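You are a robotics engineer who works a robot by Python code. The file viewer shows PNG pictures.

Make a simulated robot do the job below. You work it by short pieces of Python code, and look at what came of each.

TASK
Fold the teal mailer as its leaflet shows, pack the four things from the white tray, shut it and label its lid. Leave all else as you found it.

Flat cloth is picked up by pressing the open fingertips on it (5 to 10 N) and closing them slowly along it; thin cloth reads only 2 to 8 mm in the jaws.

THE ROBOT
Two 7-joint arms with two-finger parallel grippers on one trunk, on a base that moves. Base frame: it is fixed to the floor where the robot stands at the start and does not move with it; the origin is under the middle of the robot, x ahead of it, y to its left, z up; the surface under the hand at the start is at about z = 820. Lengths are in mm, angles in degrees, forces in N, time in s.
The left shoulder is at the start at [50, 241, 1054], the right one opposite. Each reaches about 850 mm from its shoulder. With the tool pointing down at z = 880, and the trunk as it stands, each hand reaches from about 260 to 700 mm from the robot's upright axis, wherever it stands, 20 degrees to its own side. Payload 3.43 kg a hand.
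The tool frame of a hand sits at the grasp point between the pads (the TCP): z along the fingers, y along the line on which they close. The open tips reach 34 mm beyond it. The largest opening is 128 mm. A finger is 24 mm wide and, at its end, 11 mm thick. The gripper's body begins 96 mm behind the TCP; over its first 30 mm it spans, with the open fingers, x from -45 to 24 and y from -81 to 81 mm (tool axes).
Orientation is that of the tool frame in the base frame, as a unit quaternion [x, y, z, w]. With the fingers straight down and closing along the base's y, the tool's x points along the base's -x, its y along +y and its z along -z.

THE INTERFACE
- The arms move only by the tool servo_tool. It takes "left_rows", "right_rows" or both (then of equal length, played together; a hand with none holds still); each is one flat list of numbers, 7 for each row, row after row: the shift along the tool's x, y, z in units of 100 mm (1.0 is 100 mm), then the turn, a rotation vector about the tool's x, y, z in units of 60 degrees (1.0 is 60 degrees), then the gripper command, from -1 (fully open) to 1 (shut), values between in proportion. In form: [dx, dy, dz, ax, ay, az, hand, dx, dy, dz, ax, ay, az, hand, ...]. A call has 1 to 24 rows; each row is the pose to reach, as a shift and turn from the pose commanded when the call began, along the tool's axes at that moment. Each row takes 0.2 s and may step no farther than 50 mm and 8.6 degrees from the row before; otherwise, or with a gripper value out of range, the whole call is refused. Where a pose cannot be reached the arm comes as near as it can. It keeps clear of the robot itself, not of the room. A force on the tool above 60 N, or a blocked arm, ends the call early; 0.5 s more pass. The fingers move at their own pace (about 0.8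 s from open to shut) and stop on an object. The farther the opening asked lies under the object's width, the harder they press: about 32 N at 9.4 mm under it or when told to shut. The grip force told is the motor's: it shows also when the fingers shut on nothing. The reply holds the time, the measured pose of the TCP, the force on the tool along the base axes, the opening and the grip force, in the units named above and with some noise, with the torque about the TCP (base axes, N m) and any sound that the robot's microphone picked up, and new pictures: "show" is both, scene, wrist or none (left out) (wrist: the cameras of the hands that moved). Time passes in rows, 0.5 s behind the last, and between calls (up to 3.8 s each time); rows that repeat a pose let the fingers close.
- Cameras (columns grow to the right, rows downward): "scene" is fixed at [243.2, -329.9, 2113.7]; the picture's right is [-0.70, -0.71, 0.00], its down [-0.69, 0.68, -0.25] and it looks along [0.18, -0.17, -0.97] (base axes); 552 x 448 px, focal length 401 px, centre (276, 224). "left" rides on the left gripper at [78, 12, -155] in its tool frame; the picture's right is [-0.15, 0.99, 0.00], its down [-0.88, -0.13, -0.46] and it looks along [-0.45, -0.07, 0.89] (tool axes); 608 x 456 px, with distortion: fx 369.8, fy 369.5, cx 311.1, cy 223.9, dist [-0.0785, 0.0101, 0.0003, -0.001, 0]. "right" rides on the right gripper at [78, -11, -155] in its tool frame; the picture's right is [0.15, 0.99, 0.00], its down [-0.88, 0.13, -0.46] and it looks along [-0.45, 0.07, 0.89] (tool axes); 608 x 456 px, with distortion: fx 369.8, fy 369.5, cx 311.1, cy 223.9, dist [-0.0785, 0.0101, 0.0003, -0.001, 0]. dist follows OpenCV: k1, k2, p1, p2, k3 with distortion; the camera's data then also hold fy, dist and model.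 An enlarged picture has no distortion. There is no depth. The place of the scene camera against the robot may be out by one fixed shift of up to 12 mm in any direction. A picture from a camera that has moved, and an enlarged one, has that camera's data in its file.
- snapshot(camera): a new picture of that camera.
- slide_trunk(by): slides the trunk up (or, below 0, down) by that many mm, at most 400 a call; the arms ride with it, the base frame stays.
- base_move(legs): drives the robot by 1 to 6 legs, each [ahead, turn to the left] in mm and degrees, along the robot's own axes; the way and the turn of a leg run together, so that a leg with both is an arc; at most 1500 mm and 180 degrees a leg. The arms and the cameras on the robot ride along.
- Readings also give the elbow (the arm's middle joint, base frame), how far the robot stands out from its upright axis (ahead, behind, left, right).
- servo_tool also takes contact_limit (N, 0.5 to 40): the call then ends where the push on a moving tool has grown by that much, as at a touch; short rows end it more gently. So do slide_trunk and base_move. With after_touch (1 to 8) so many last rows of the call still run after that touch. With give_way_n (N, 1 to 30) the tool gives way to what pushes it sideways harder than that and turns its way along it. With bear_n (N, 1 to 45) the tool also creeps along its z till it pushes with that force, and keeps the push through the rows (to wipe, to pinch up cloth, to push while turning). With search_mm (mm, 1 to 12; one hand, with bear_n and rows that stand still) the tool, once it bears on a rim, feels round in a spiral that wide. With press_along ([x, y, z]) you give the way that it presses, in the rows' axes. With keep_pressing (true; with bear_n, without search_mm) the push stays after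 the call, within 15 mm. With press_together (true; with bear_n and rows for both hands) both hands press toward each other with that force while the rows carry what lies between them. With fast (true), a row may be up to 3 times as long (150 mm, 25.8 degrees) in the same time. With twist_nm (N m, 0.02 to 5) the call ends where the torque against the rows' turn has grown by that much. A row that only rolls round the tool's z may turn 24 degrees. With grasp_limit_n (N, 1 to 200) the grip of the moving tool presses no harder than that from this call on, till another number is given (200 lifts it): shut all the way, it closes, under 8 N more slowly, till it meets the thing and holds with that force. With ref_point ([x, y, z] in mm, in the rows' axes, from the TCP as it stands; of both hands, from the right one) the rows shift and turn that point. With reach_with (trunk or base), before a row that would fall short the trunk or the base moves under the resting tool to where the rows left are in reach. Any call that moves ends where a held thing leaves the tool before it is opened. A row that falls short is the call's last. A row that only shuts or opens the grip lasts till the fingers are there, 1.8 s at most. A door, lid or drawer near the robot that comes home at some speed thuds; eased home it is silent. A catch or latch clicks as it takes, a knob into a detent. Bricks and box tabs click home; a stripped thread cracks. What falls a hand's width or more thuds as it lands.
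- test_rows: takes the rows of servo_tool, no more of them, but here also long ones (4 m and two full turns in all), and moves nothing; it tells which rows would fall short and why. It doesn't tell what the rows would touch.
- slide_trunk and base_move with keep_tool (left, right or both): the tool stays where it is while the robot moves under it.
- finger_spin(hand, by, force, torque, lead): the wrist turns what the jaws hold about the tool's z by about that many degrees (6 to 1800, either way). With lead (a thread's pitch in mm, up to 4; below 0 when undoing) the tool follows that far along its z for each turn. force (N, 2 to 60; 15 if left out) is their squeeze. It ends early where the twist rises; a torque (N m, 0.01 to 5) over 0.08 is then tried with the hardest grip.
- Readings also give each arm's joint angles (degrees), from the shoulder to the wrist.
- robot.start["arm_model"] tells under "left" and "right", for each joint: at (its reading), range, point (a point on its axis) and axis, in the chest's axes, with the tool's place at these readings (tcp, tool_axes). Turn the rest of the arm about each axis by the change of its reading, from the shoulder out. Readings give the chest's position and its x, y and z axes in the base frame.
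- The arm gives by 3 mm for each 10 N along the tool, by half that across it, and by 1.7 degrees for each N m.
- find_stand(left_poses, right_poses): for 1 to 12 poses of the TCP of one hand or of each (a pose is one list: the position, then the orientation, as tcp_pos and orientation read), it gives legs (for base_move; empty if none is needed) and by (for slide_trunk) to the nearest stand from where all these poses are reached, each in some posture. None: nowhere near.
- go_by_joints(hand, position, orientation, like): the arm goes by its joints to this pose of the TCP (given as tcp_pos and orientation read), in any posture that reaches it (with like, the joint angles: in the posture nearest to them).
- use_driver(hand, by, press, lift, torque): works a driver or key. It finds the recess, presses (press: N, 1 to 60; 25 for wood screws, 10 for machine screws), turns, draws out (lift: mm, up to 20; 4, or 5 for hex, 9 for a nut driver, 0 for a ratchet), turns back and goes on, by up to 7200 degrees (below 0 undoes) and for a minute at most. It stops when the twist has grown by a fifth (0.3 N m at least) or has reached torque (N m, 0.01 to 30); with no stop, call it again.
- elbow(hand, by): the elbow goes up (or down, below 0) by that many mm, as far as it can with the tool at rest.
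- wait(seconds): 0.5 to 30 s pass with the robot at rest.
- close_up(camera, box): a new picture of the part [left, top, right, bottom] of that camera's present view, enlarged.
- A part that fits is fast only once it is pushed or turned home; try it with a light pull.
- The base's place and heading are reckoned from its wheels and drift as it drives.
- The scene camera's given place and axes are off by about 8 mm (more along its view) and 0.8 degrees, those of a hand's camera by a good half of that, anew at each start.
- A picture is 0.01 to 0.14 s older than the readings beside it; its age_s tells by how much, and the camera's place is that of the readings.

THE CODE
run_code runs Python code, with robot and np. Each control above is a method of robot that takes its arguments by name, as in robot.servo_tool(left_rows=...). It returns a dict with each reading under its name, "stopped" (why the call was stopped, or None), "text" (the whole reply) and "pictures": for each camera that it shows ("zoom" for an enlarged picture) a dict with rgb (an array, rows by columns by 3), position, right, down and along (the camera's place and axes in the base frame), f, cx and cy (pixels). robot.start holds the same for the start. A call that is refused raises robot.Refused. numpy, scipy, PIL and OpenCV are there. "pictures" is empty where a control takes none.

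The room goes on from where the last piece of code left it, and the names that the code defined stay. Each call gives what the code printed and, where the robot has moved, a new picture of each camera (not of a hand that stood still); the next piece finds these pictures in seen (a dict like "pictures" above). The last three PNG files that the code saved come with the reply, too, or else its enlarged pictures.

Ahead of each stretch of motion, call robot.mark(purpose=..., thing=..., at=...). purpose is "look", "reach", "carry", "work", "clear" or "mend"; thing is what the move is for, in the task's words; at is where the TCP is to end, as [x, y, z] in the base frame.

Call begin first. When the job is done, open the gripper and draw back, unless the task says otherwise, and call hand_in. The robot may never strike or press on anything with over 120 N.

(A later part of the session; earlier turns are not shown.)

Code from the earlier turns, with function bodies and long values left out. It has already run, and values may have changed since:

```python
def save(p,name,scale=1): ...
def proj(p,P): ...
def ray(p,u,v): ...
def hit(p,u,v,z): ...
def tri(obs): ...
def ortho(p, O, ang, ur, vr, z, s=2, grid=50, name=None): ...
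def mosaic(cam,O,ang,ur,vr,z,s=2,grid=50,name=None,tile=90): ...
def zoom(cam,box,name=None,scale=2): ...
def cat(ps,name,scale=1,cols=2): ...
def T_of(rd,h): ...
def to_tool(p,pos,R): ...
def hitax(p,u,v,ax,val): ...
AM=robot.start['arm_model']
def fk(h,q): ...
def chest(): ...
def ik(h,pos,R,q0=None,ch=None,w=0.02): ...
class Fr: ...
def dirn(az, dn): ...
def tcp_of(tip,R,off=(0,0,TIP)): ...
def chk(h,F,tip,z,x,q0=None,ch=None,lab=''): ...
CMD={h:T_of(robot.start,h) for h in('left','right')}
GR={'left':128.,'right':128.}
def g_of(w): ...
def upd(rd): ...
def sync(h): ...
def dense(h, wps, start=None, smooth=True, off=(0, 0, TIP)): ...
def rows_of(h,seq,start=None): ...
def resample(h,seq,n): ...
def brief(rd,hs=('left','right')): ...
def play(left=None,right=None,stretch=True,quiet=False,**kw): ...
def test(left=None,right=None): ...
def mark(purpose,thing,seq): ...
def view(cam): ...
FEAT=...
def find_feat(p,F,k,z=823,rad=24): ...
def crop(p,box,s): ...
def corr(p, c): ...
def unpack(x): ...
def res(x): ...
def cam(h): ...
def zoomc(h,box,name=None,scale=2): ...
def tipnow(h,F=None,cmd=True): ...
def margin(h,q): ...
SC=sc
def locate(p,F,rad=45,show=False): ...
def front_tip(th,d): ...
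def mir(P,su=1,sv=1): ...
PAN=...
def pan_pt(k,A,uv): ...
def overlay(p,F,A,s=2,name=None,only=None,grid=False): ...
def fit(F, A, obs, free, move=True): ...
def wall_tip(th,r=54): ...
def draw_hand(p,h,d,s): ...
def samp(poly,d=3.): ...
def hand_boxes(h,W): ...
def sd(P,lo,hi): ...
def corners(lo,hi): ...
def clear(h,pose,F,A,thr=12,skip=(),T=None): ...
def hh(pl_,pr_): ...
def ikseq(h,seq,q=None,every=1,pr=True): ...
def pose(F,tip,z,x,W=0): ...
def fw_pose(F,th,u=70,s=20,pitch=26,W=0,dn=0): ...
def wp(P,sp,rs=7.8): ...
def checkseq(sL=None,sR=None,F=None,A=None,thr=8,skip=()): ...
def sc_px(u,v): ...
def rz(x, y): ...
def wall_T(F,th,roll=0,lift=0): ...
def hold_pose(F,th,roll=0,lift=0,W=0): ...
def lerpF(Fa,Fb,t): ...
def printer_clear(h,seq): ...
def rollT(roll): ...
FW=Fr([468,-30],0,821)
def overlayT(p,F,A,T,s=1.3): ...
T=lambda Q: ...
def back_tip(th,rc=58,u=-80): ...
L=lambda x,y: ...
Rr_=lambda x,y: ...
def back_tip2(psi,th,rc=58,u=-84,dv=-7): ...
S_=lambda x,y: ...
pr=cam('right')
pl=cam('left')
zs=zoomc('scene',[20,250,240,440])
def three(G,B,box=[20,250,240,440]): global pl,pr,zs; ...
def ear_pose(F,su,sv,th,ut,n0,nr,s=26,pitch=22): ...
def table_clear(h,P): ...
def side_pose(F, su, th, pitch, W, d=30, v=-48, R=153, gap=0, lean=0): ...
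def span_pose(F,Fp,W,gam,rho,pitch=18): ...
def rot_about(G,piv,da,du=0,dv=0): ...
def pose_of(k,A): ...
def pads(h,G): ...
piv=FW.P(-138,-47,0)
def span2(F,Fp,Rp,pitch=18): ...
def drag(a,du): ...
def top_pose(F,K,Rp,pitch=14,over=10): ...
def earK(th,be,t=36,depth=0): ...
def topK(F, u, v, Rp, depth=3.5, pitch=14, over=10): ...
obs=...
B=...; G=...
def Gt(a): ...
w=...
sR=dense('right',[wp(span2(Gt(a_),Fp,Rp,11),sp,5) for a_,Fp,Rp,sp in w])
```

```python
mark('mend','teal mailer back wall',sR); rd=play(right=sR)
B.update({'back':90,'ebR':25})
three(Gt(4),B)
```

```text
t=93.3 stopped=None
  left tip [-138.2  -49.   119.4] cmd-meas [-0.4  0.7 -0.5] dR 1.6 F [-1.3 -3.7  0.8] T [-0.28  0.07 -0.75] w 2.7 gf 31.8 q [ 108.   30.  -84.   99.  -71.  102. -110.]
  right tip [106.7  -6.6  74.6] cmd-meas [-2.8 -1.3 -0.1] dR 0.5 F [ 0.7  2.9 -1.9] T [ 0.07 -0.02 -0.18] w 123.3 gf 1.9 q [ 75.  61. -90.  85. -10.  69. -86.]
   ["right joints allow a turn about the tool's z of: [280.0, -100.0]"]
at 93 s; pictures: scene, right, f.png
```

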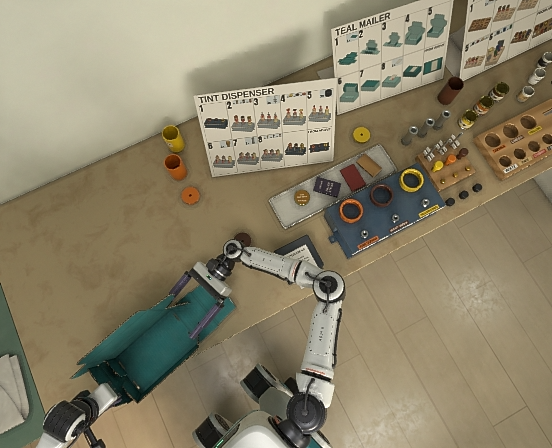

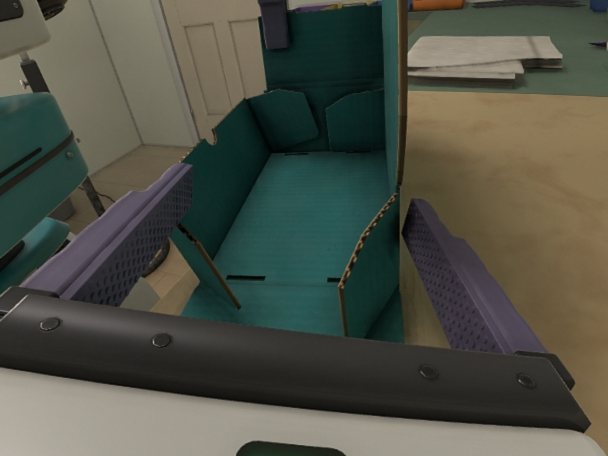

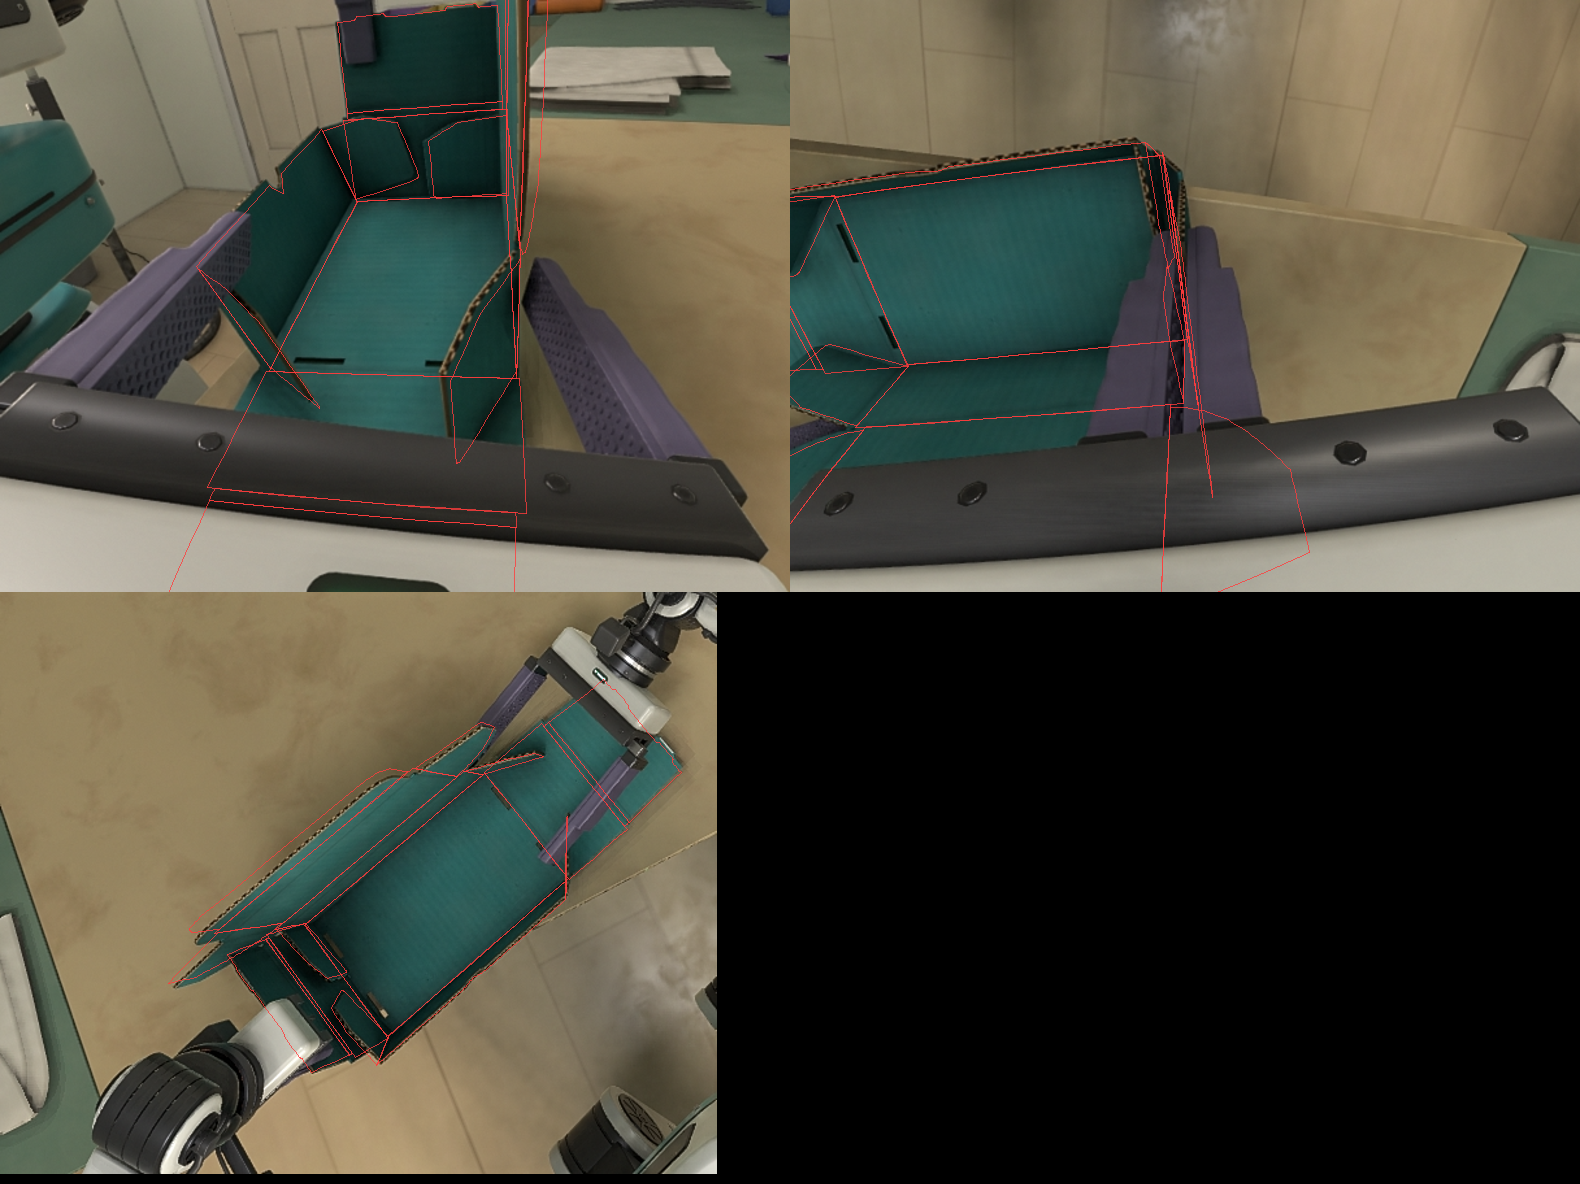

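```python
obs=[(pr,'floor',(106.6,-36.2),Rr_(320,361)),(pr,'floor',(106.6,22),Rr_(425,363)),(pr,'back',(110,142),Rr_(514,254)),(pr,'efR',(174.5,-74),Rr_(313,400)),(pr,'efR',(174.5,-124),Rr_(250,309)),(pr,'front',(-110,-141.8),Rr_(320,129)),
(pl,'front',(-110,-141.8),L(1136,140)),(pl,'floor',(106.6,36.7),L(888,332)),(pl,'floor',(106.6,-36.2),L(847,243)),(pr,'efL',(-174.5,-74),Rr_(413,178)),(pr,'ebL',(-174.5,74),Rr_(428,196)),
(zs,'dL',(-165.8,247),S_(174,987)),(zs,'iL',(-263.7,63),S_(227,955)),(zs,'front',(-110,-141.8),S_(381,1063)),(zs,'front',(110,-141.8),S_(567,897)),(zs,'floor',(106.6,36.7),S_(501,797)),(zs,'floor',(-106.6,-36.2),S_(378,1006)),(zs,'iR',(263.7,-63),S_(681,763))]
G,B=fit(Gt(4),{**B,'rside':-1,'roll':-1,'pivot':-68.8},obs,['front','back','oL','efR','roll','efL','ebL','tilt'])
print(FW.inv(G.O),G.ang); print(pads('right',G),pads('left',G))
cat([overlay(pr,G,B,1.3),overlay(pl,G,B,1.3)],'f.png')
print(pan_pt('efR',B,[(110,-140),(130,-139),(150,-137.5),(162,-131),(174.5,-124)]).round(1))
pc,Rc=CMD['right']; Fp0=G.inv(pc+Rc.apply([0,-GR['right']/2,34])); Rp0=G.inv(pc+Rc.apply([0,GR['right']/2,34])); print('cmd',Fp0,Rp0)
```

```text
shift [ 5.8 -1.8  0.8] {'front': np.float64(72.7), 'back': np.float64(92.7), 'oL': np.float64(84.2), 'efR': np.float64(49.5), 'roll': np.float64(-2.5), 'efL': np.float64(88.8), 'ebL': np.float64(81.9), 'tilt': np.float64(-2.5)} res [-0.6  1.7  0.3  3.9  3.7 -3.2 -1.7 -0.   2.5  1.6 -1.6  0.9  0.3 -0.9
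  0.7  1.1 -0.8  2.1  1.4  0.4  2.7  1.6 -0.3  2.4 -1.  -1.   0.2  2.6
 -0.8  0.6  1.9  1.7  1.5 -1.1  2.5  4.6]
[ -2.40123106 -13.33500487   0.        ] -3.3068848106727753
(array([114.8, -46.1,  90.8]), array([102.3,  72.2,  58.3])) (array([-132.2,  -43.4,  119.4]), array([-134.9,  -43.5,  119.4]))
[[106.7 -86.9  80.1]
 [119.5 -72.   83.6]
 [132.4 -56.9  86.6]
 [140.3 -46.4  83. ]
 [148.6 -35.4  79.1]]
cmd [112.50812897 -47.75714823  91.        ] [99.12288202 70.436909   58.        ]
at 93 s; pictures: f.png
```

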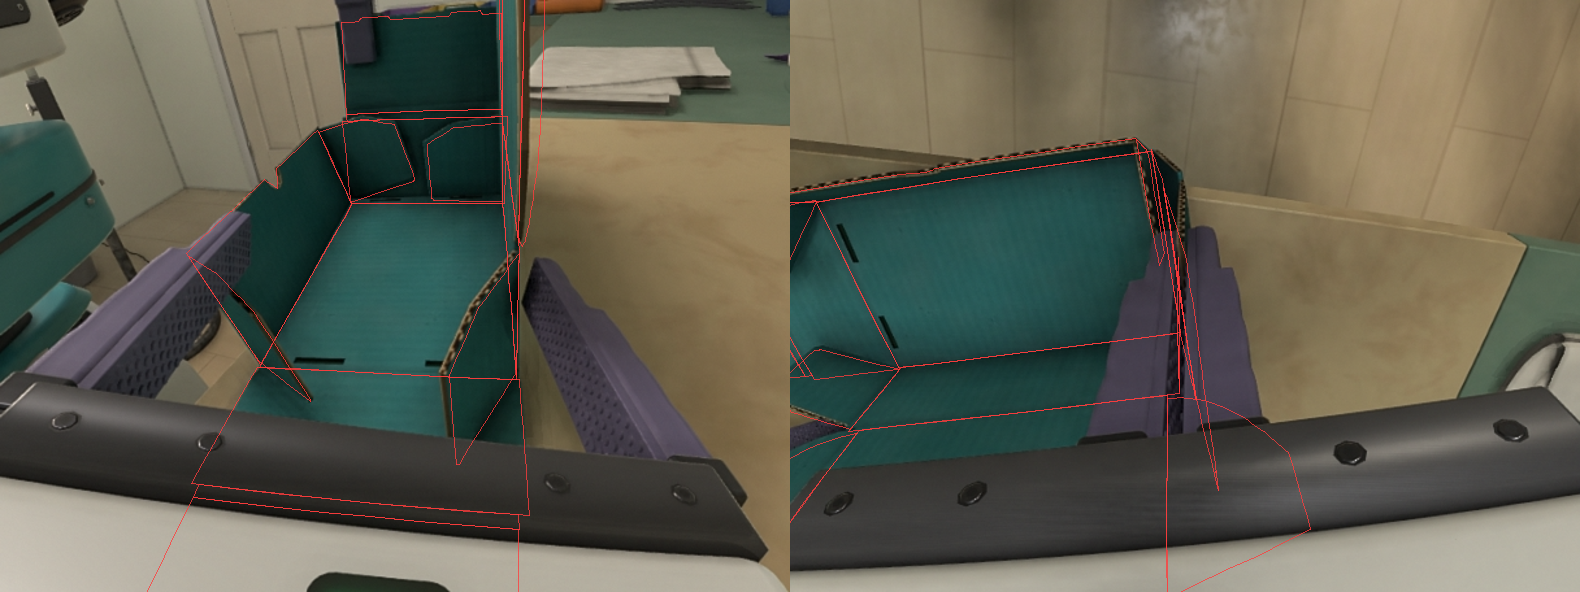

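```python
import inspect
import dis
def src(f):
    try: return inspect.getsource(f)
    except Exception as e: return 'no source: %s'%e
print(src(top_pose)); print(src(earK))
three(G,B)
print(pads('right',G), pads('left',G))
print(PAN)
print(G.__dict__)
```

```text
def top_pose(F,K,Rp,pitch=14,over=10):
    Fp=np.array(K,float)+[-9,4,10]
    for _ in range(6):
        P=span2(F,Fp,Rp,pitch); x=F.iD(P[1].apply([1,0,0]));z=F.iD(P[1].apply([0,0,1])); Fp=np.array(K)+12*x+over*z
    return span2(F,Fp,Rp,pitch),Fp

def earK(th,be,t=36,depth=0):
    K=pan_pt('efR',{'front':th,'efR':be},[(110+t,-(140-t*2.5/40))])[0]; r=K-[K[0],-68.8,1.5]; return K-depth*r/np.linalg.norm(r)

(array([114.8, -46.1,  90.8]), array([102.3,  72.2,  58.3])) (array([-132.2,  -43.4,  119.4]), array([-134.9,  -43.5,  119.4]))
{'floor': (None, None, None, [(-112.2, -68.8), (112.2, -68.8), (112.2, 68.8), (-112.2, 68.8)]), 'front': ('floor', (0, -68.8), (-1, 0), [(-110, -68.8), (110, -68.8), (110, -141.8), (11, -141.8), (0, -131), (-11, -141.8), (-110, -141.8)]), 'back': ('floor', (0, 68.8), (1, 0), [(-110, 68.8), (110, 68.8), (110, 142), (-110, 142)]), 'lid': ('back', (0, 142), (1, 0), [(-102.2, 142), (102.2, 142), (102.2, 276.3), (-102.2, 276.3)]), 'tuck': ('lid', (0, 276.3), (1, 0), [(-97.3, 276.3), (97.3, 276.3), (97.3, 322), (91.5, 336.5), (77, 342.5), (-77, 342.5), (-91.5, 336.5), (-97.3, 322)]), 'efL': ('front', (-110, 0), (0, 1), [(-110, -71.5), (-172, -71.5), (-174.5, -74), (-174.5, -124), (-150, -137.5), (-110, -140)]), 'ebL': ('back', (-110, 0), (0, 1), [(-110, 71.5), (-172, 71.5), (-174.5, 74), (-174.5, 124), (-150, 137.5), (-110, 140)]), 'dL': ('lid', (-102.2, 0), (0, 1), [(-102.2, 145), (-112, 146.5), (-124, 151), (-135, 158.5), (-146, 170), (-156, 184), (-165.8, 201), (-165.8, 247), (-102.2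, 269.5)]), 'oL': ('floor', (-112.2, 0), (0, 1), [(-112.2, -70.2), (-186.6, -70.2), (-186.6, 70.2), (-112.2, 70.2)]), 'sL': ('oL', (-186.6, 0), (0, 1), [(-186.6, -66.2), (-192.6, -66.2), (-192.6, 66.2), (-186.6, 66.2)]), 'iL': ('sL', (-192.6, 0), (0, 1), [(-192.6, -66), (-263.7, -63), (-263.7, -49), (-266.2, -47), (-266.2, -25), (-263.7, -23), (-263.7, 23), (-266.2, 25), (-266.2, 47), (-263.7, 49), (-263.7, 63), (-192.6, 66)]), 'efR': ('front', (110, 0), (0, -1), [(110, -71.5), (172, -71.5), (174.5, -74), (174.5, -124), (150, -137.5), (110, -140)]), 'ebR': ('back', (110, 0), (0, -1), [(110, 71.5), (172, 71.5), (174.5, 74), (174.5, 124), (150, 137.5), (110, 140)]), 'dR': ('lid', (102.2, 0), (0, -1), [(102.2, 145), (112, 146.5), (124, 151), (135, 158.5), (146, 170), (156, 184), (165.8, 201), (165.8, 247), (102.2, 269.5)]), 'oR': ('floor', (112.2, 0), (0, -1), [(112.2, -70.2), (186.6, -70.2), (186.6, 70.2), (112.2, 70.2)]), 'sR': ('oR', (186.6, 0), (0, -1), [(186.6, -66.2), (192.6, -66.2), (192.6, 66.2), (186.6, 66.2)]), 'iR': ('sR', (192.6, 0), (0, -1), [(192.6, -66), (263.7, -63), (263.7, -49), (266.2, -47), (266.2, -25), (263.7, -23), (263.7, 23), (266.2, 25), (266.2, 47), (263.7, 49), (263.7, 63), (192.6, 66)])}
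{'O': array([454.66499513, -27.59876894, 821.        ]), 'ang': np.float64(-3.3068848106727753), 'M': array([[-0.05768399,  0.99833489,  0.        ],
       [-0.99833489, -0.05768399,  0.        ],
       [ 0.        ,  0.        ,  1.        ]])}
at 93 s; pictures: f.png
```

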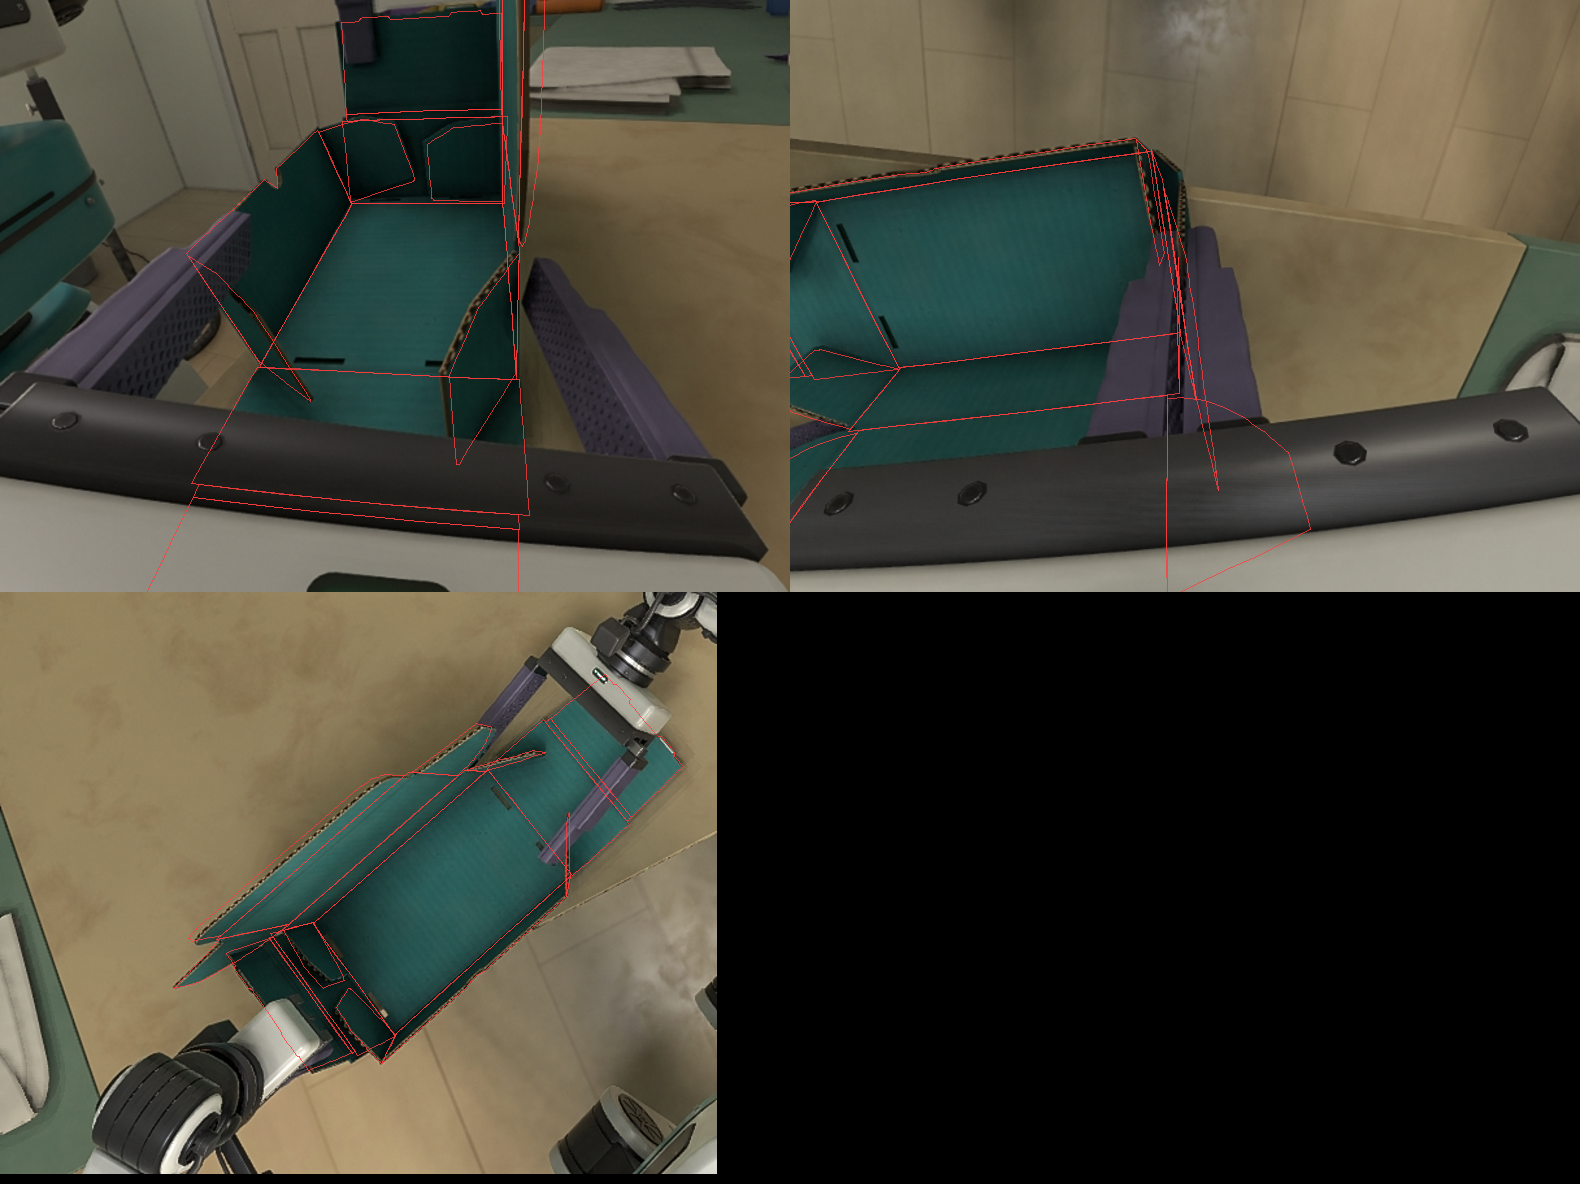

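```python
def top_pose2(F,K,Rp,pitch=12,over=22,e=3):
    Fp=np.array(K,float)+[-20,6,7]
    for _ in range(8):
        P=span2(F,Fp,Rp,pitch); x=F.iD(P[1].apply([1,0,0]));z=F.iD(P[1].apply([0,0,1])); y=(np.array(Rp)-Fp)/np.linalg.norm(np.array(Rp)-Fp)
        Fp=np.array(K)+12*x+over*z+e*y
    return span2(F,Fp,Rp,pitch),Fp,np.linalg.norm(np.array(Rp)-Fp)
B0={**B,'roll':0,'tilt':0}
off_=np.array([-2.5,-1,0])
Rp1=np.array([99.1,70.4,57.]);Rp2=np.array([99.1,70.4,55.])
print(pan_pt('efR',B,[(150,-137.5)]),earK(73,50,40),earK(80,53,40),earK(91,56,40))
for K,Rp,e in [((132.4,-56.9,88.5),Rp0,3),(earK(73,50,40,0),Rp1,5),(earK(73,50,40,4.5),Rp2,5),(earK(80,53,40,5),Rp2,5),(earK(91,56,40,5),Rp2,5)]:
    P,Fp,W=top_pose2(G,np.array(K)+off_,Rp,e=e); print(np.round(K,1),Fp.round(1),round(W,1),G.iD(P[1].apply([0,0,1])).round(2), clear('right',P,G,B0,thr=4))
```

```text
[[132.36620513 -56.87548816  86.62838391]] [135.71150439 -59.58305835  76.15692552] [134.07260093 -49.26953212  74.70355667] [132.36771614 -34.44456743  69.61078863]
[132.4 -56.9  88.5] [105.8 -54.1  95. ] 130.1 [-0.98 -0.11 -0.18] [(-0.8, 'tip+', 'back'), (-0.5, 'tip+', 'ebR')]
[135.7 -59.6  76.2] [108.9 -56.   82.6] 129.4 [-0.98 -0.11 -0.19] [(-0.7, 'tip-', 'efR'), (-0.1, 'tip+', 'back'), (0.8, 'tip+', 'ebR')]
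[135.7 -60.1  71.7] [108.9 -56.7  78.2] 129.6 [-0.98 -0.11 -0.19] [(-5.1, 'tip-', 'efR'), (-0.1, 'tip+', 'back'), (0.7, 'tip+', 'ebR')]
[134.1 -50.6  69.9] [107.3 -47.   76.4] 119.6 [-0.98 -0.1  -0.19] [(-2.9, 'tip-', 'efR'), (0.6, 'tip+', 'back'), (1.4, 'tip+', 'ebR')]
[132.4 -36.7  65.1] [105.6 -33.1  71.7] 105.0 [-0.98 -0.09 -0.19] [(-0.9, 'tip-', 'efR'), (0.8, 'tip+', 'back'), (1.0, 'fin-', 'efR'), (1.5, 'tip+', 'ebR')]
at 93 s; pictures: none, as the robot has not moved
```

```python
W_=[]
for K,Rp,sp in [((132.4,-56.9,89),(99.1,70.4,59),8),((132.6,-56.9,80),(99.1,70.4,57),6),((133.3,-55,71.5),(99.1,70.4,55),5),((133.3,-48.5,69.5),(99.1,70.4,55),5),((132.4,-36.7,65.1),(99.1,70.4,55),5)]:
    P,Fp,W=top_pose2(G,np.array(K)+off_,Rp,e=5); print(Fp.round(1),round(W,1)); W_.append(wp(P,sp,2))
sR=dense('right',W_); print(len(sR)); ikseq('right',sR)
mark('work','teal mailer front wall',sR); rd=play(right=sR)
print(pads('right',G))
three(G,{**B0,'front':90,'efR':56})
```

```text
[105.7 -52.2  95. ] 128.0
[105.9 -52.6  86.2] 126.6
[106.5 -51.2  77.9] 123.9
[106.5 -44.8  76. ] 117.3
[105.6 -33.1  71.7] 105.0
7
right n 7 worst err 0.0 min margin 48 end [ 75.  62. -90.  87. -13.  64. -91.] elbow [ 207. -505. 1011.] wrist [ 477. -396.  937.]
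t=95.1 stopped=None
  left tip [-137.9  -48.6  119.6] cmd-meas [-0.6  0.5 -0.7] dR 1.4 F [-0.7 -3.5  0.9] T [-0.2  0.  -0.7] w 2.7 gf 32.1 q [ 108.   30.  -84.  100.  -71.  102. -109.]
  right tip [101.7  -1.2  63.6] cmd-meas [-0.8  0.7 -0.2] dR 0.6 F [0.6 2.  0.2] T [ 0.05 -0.05 -0.07] w 105.5 gf 1.0 q [ 74.  62. -89.  88. -13.  64. -91.]
   ["right joints allow a turn about the tool's z of: [290.0, -90.0]"]
(array([106.3, -33.9,  71.5]), array([100. ,  70.2,  55.7]))
at 95 s; pictures: scene, right, f.png
```

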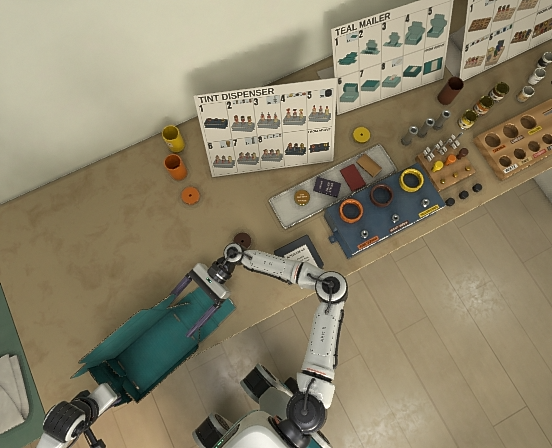

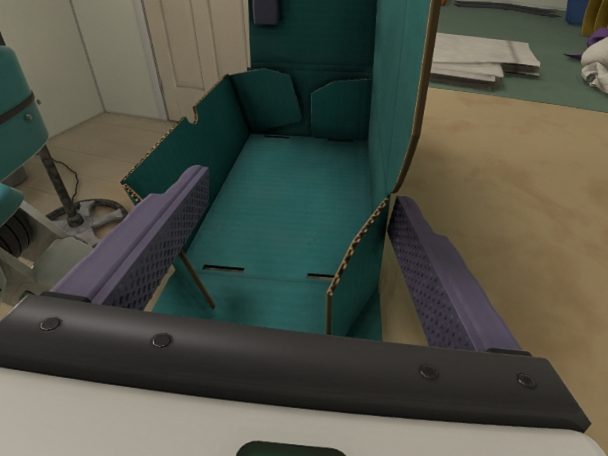

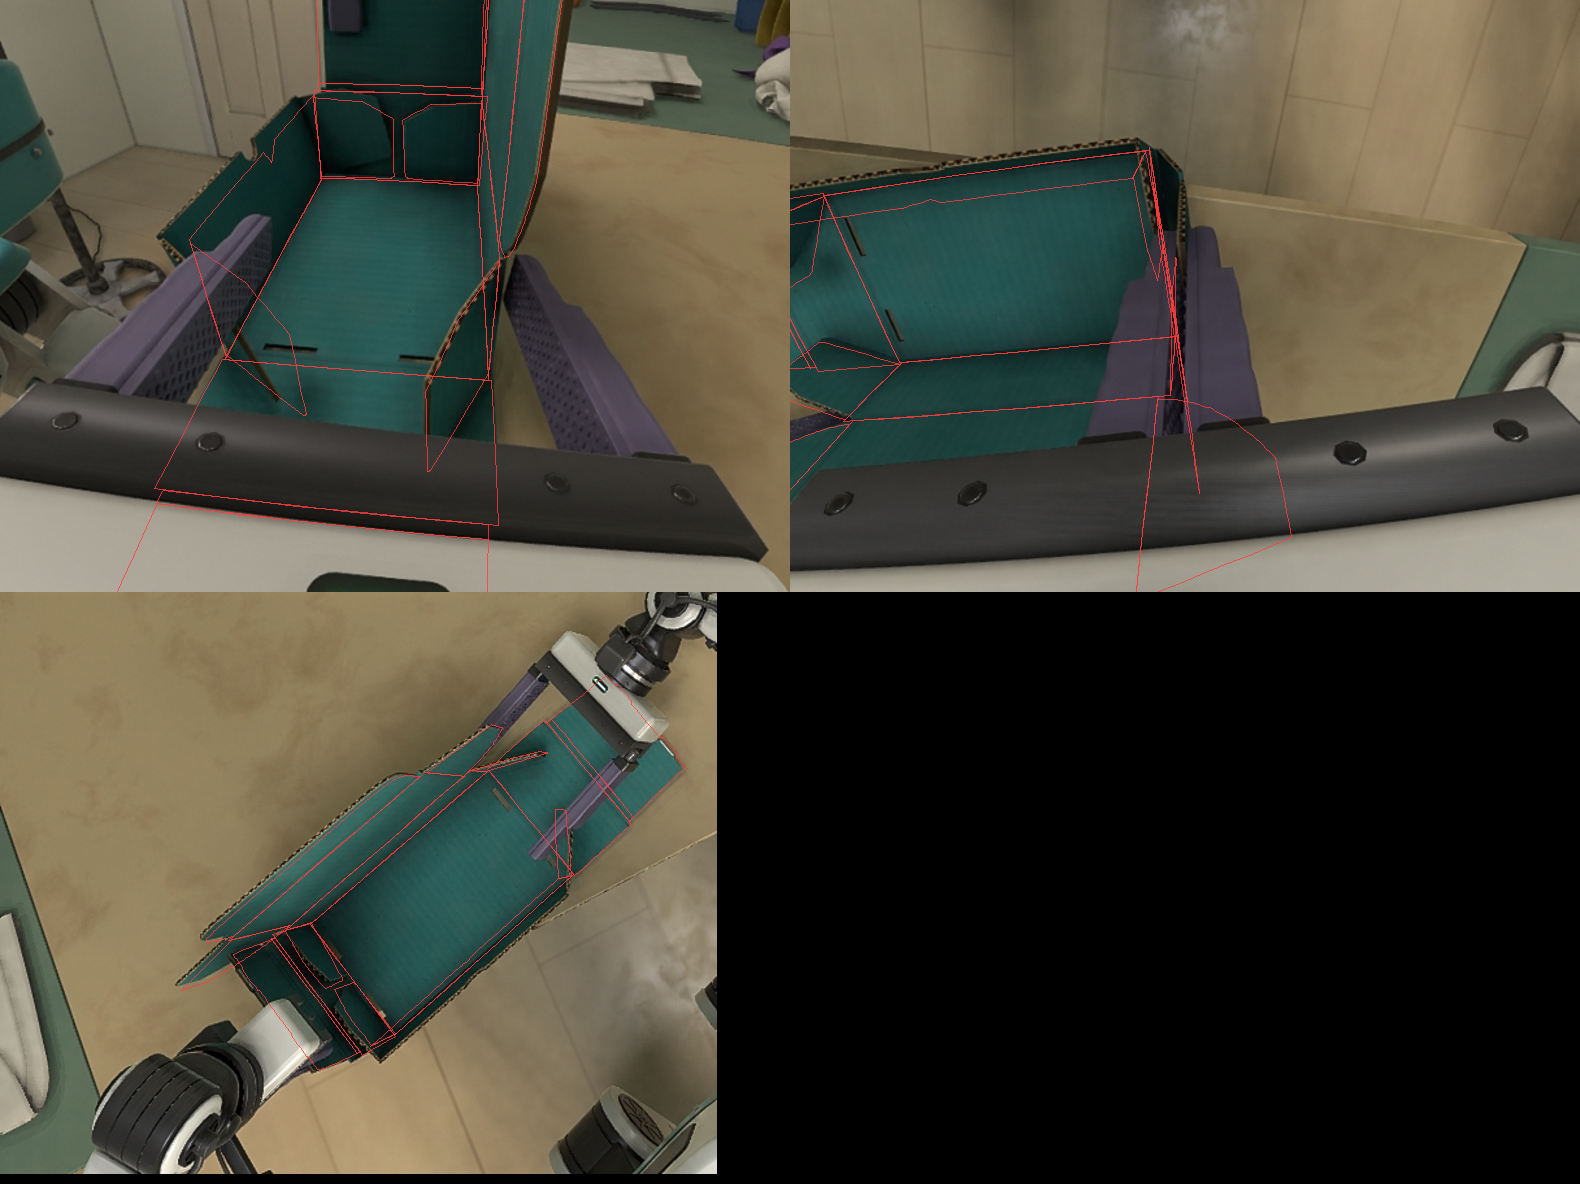

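```python
z1=zoomc('right',[100,130,330,330]); z2=zoomc('right',[200,40,400,170]); z3=zoomc('left',[230,80,380,230]); z4=zoomc('scene',[150,280,240,360])
Bq={**B0,'front':74,'efR':50}
cat([overlay(z1,G,Bq,1.3),overlay(z2,G,Bq,1.3),overlay(z3,G,Bq,1.3,only=[]),overlay(z4,G,Bq,1.3)],'f.png')
```

```text
at 95 s; pictures: f.png
```

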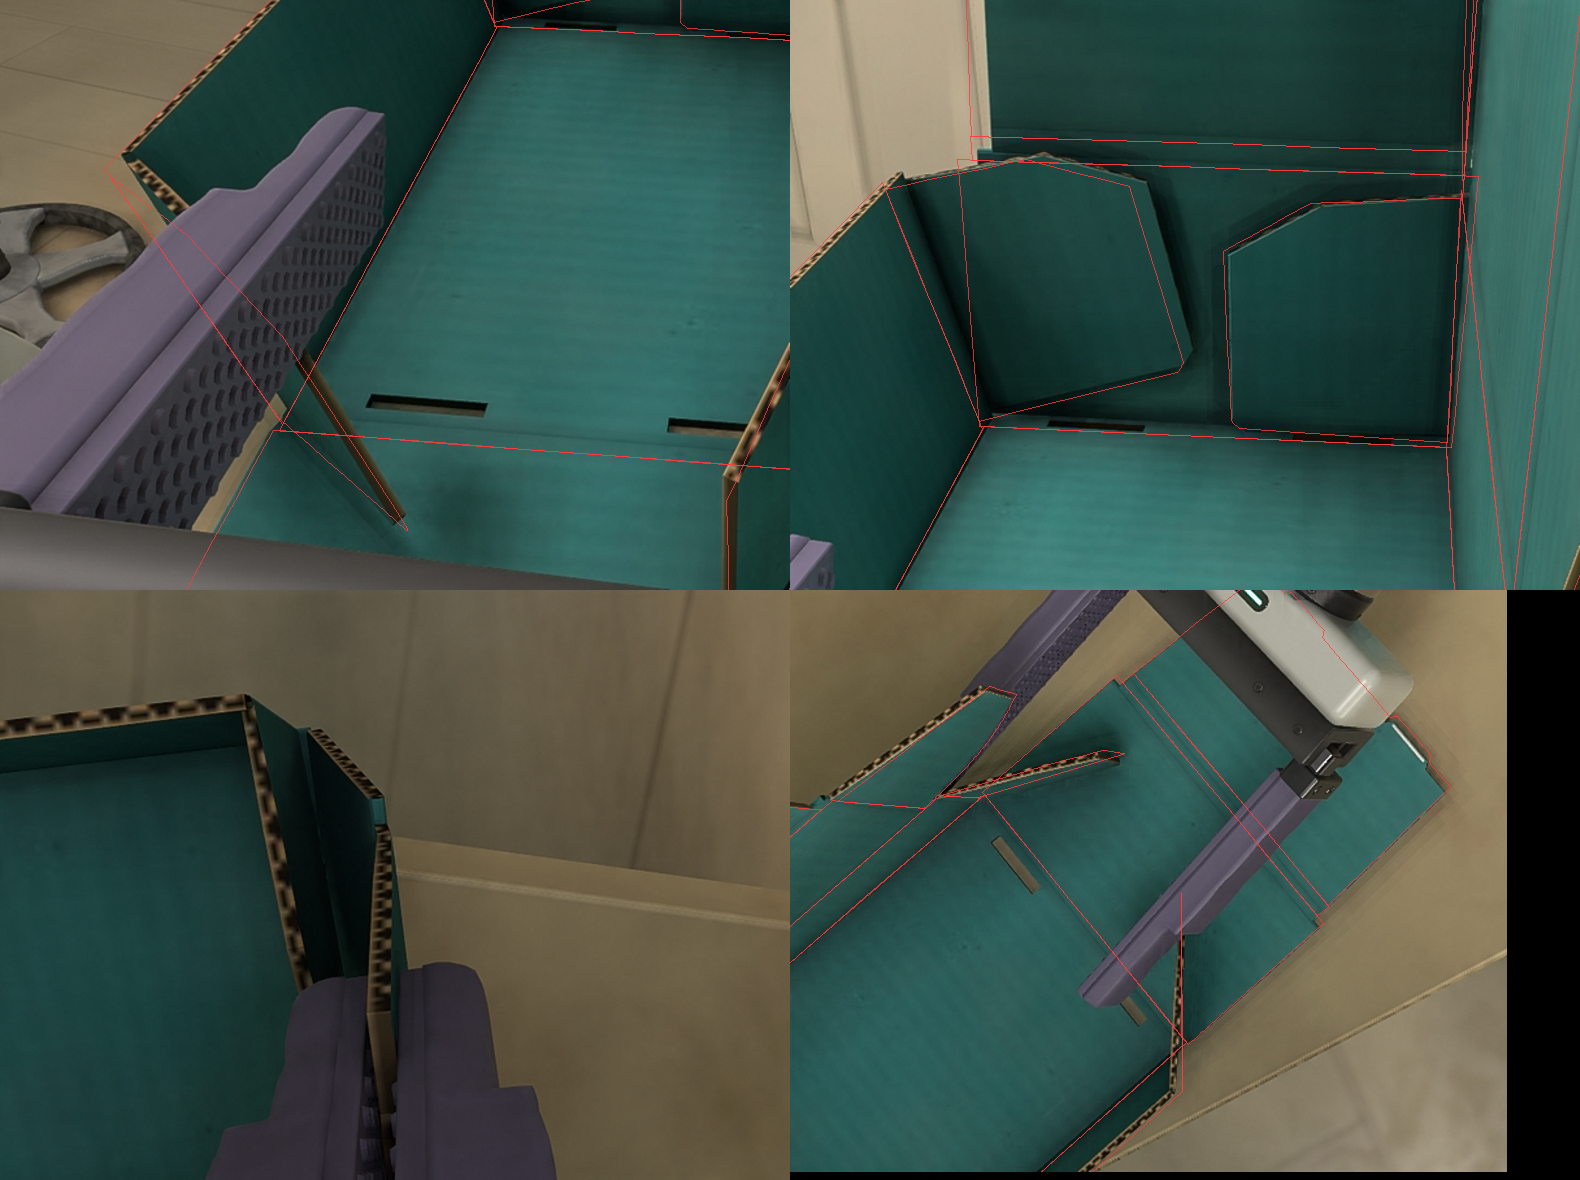

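```python
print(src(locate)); print(SC)
print(AM['left']['range'])
def px(tile,x,y,s=1.3,W=790,H=590):
    return np.array([(x-(tile%2)*W)/s,(y-(tile//2)*H)/s])
print(z1['rgb'].shape,z2['rgb'].shape,z3['rgb'].shape,z4['rgb'].shape)
for p_,t_,xy in [(z1,0,(427,405)),(z4,3,(1015,865)),(z2,1,(1095,426))]:
    print(G.inv(hit(p_,px(t_,*xy),823.6)).round(1))
```

```text
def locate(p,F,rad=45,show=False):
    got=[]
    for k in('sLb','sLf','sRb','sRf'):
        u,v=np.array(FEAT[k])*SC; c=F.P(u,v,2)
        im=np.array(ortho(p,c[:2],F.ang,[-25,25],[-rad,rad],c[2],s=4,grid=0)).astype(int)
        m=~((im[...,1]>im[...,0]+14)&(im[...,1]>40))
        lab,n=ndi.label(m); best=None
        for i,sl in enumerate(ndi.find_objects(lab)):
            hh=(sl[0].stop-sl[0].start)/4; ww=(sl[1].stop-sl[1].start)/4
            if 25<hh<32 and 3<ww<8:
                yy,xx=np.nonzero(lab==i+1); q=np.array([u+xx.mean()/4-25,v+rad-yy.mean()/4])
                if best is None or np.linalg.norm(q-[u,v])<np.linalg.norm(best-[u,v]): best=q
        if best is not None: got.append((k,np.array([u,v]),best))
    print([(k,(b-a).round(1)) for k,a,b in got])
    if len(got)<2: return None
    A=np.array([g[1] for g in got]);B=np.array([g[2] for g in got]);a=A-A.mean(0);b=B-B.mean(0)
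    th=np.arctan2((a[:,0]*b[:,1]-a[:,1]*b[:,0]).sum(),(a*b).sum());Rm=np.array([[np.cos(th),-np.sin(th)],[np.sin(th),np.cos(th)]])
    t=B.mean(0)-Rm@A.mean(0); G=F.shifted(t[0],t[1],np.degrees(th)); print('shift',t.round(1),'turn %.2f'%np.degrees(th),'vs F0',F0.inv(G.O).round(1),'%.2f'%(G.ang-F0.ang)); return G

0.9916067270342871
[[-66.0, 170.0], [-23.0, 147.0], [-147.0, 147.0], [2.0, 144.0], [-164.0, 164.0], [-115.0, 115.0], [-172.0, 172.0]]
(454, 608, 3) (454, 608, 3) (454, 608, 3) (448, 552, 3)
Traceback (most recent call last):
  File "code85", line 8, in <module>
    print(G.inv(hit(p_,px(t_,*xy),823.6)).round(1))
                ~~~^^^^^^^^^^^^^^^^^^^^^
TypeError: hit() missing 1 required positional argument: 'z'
at 95 s; pictures: none, as the robot has not moved
```

```python
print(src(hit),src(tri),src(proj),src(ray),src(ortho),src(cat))
print({k:np.array(FEAT[k])*SC for k in ('sLb','sLf','sRb','sRf')})
for p_,t_,xy in [(z1,0,(427,405)),(z4,3,(1015,865)),(z2,1,(1095,426))]:
    print(G.inv(hit(p_,*px(t_,*xy),823.6)).round(1))
for p_ in (pr,pl,zs): locate(p_,G,rad=25)
```

```text
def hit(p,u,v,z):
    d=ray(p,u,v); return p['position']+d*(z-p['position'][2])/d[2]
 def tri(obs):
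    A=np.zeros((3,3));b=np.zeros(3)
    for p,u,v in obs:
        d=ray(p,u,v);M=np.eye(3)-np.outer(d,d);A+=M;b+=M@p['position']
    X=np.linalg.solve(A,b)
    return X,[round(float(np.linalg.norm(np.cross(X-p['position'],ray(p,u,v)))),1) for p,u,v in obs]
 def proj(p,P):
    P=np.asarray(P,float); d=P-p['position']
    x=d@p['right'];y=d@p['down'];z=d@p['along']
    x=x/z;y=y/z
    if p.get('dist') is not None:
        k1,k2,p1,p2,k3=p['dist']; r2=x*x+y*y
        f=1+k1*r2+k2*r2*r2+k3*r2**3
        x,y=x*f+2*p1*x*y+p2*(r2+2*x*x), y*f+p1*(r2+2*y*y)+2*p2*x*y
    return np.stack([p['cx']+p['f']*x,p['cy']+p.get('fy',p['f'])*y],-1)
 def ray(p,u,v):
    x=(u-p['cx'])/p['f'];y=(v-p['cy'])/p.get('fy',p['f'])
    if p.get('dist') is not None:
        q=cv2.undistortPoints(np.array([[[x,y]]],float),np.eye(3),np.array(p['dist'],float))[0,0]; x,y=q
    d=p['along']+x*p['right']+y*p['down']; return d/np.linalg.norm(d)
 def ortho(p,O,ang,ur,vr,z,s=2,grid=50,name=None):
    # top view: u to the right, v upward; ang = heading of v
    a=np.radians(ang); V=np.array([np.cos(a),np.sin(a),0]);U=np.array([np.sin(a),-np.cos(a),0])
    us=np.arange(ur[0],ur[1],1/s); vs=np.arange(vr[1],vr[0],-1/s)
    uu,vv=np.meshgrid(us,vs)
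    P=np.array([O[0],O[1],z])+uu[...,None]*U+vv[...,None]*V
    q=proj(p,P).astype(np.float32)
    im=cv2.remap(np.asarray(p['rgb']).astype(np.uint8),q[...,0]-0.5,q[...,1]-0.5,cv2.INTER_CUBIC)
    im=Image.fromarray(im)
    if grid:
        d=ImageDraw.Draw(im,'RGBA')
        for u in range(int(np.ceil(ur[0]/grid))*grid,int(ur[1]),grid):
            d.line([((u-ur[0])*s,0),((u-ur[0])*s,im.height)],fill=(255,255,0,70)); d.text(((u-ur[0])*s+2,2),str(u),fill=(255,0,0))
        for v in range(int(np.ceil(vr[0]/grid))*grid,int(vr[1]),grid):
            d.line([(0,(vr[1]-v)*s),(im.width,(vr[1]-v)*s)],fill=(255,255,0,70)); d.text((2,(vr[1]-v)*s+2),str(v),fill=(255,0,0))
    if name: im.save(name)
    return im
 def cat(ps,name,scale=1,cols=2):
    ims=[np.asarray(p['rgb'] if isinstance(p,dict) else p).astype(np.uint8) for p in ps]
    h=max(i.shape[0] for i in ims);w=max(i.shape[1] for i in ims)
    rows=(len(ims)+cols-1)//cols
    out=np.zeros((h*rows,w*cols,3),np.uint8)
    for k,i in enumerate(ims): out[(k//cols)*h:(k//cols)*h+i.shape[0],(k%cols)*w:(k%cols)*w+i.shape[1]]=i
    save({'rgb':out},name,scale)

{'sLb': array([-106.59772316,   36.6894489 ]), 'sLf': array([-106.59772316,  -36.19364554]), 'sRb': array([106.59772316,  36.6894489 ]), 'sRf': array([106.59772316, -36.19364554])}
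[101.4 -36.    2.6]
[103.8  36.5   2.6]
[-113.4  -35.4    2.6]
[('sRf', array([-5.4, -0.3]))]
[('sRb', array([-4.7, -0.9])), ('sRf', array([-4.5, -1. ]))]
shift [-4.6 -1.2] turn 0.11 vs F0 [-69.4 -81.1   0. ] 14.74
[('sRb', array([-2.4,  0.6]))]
at 95 s; pictures: none, as the robot has not moved
```

```python
obs=[(z1,'floor',(106.6,-36.2),px(0,427,405)),(z4,'floor',(106.6,36.7),px(3,1015,865)),(z2,'floor',(-106.6,-36.2),px(1,1095,426)),
(z2,'efL',(-150,-137.5),px(1,1045,153)),(z2,'oL',(-186.6,-70.2),px(1,978,150)),(z2,'front',(-110,-141.8),px(1,900,175)),(z2,'ebL',(-150,137.5),px(1,1320,205)),
(z3,'front',(-110,-141.8),px(2,247,700)),(z3,'oL',(-186.6,-70.2),px(2,378,800)),(z3,'floor',(-112.2,-70.2),px(2,307,730)),(z1,'front',(110,-141.8),px(0,126,153)),(z2,'ebL',(-174.5,124),px(1,1230,252)),(z2,'efL',(-174.5,-124),px(1,1147,182))]
G2,B2=fit(G,{**B0,'front':76,'rside':-1},obs,['front','back','oL','efL','ebL','roll','tilt'])
three(G2,B2)
print(pads('right',G2),pads('left',G2))
```

```text
shift [-4.4  0.7 -0.3] {'front': np.float64(75.3), 'back': np.float64(91.2), 'oL': np.float64(77.1), 'efL': np.float64(84.1), 'ebL': np.float64(91.7), 'roll': np.float64(-0.1), 'tilt': np.float64(-0.0)} res [-0.2  1.1 -1.3  0.8  0.2  1.6 -0.4  0.1 -0.5  0.4 -0.4  0.2  0.1 -0.6
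  0.2  1.   0.1  0.2  0.   0.  -0.4 -0.4 -0.2  0.3 -0.5 -0.3]
(array([110.9, -34. ,  71.5]), array([104.1,  70. ,  55.7])) (array([-127.2,  -44.5,  119.6]), array([-129.9,  -44.6,  119.6]))
at 95 s; pictures: f.png
```

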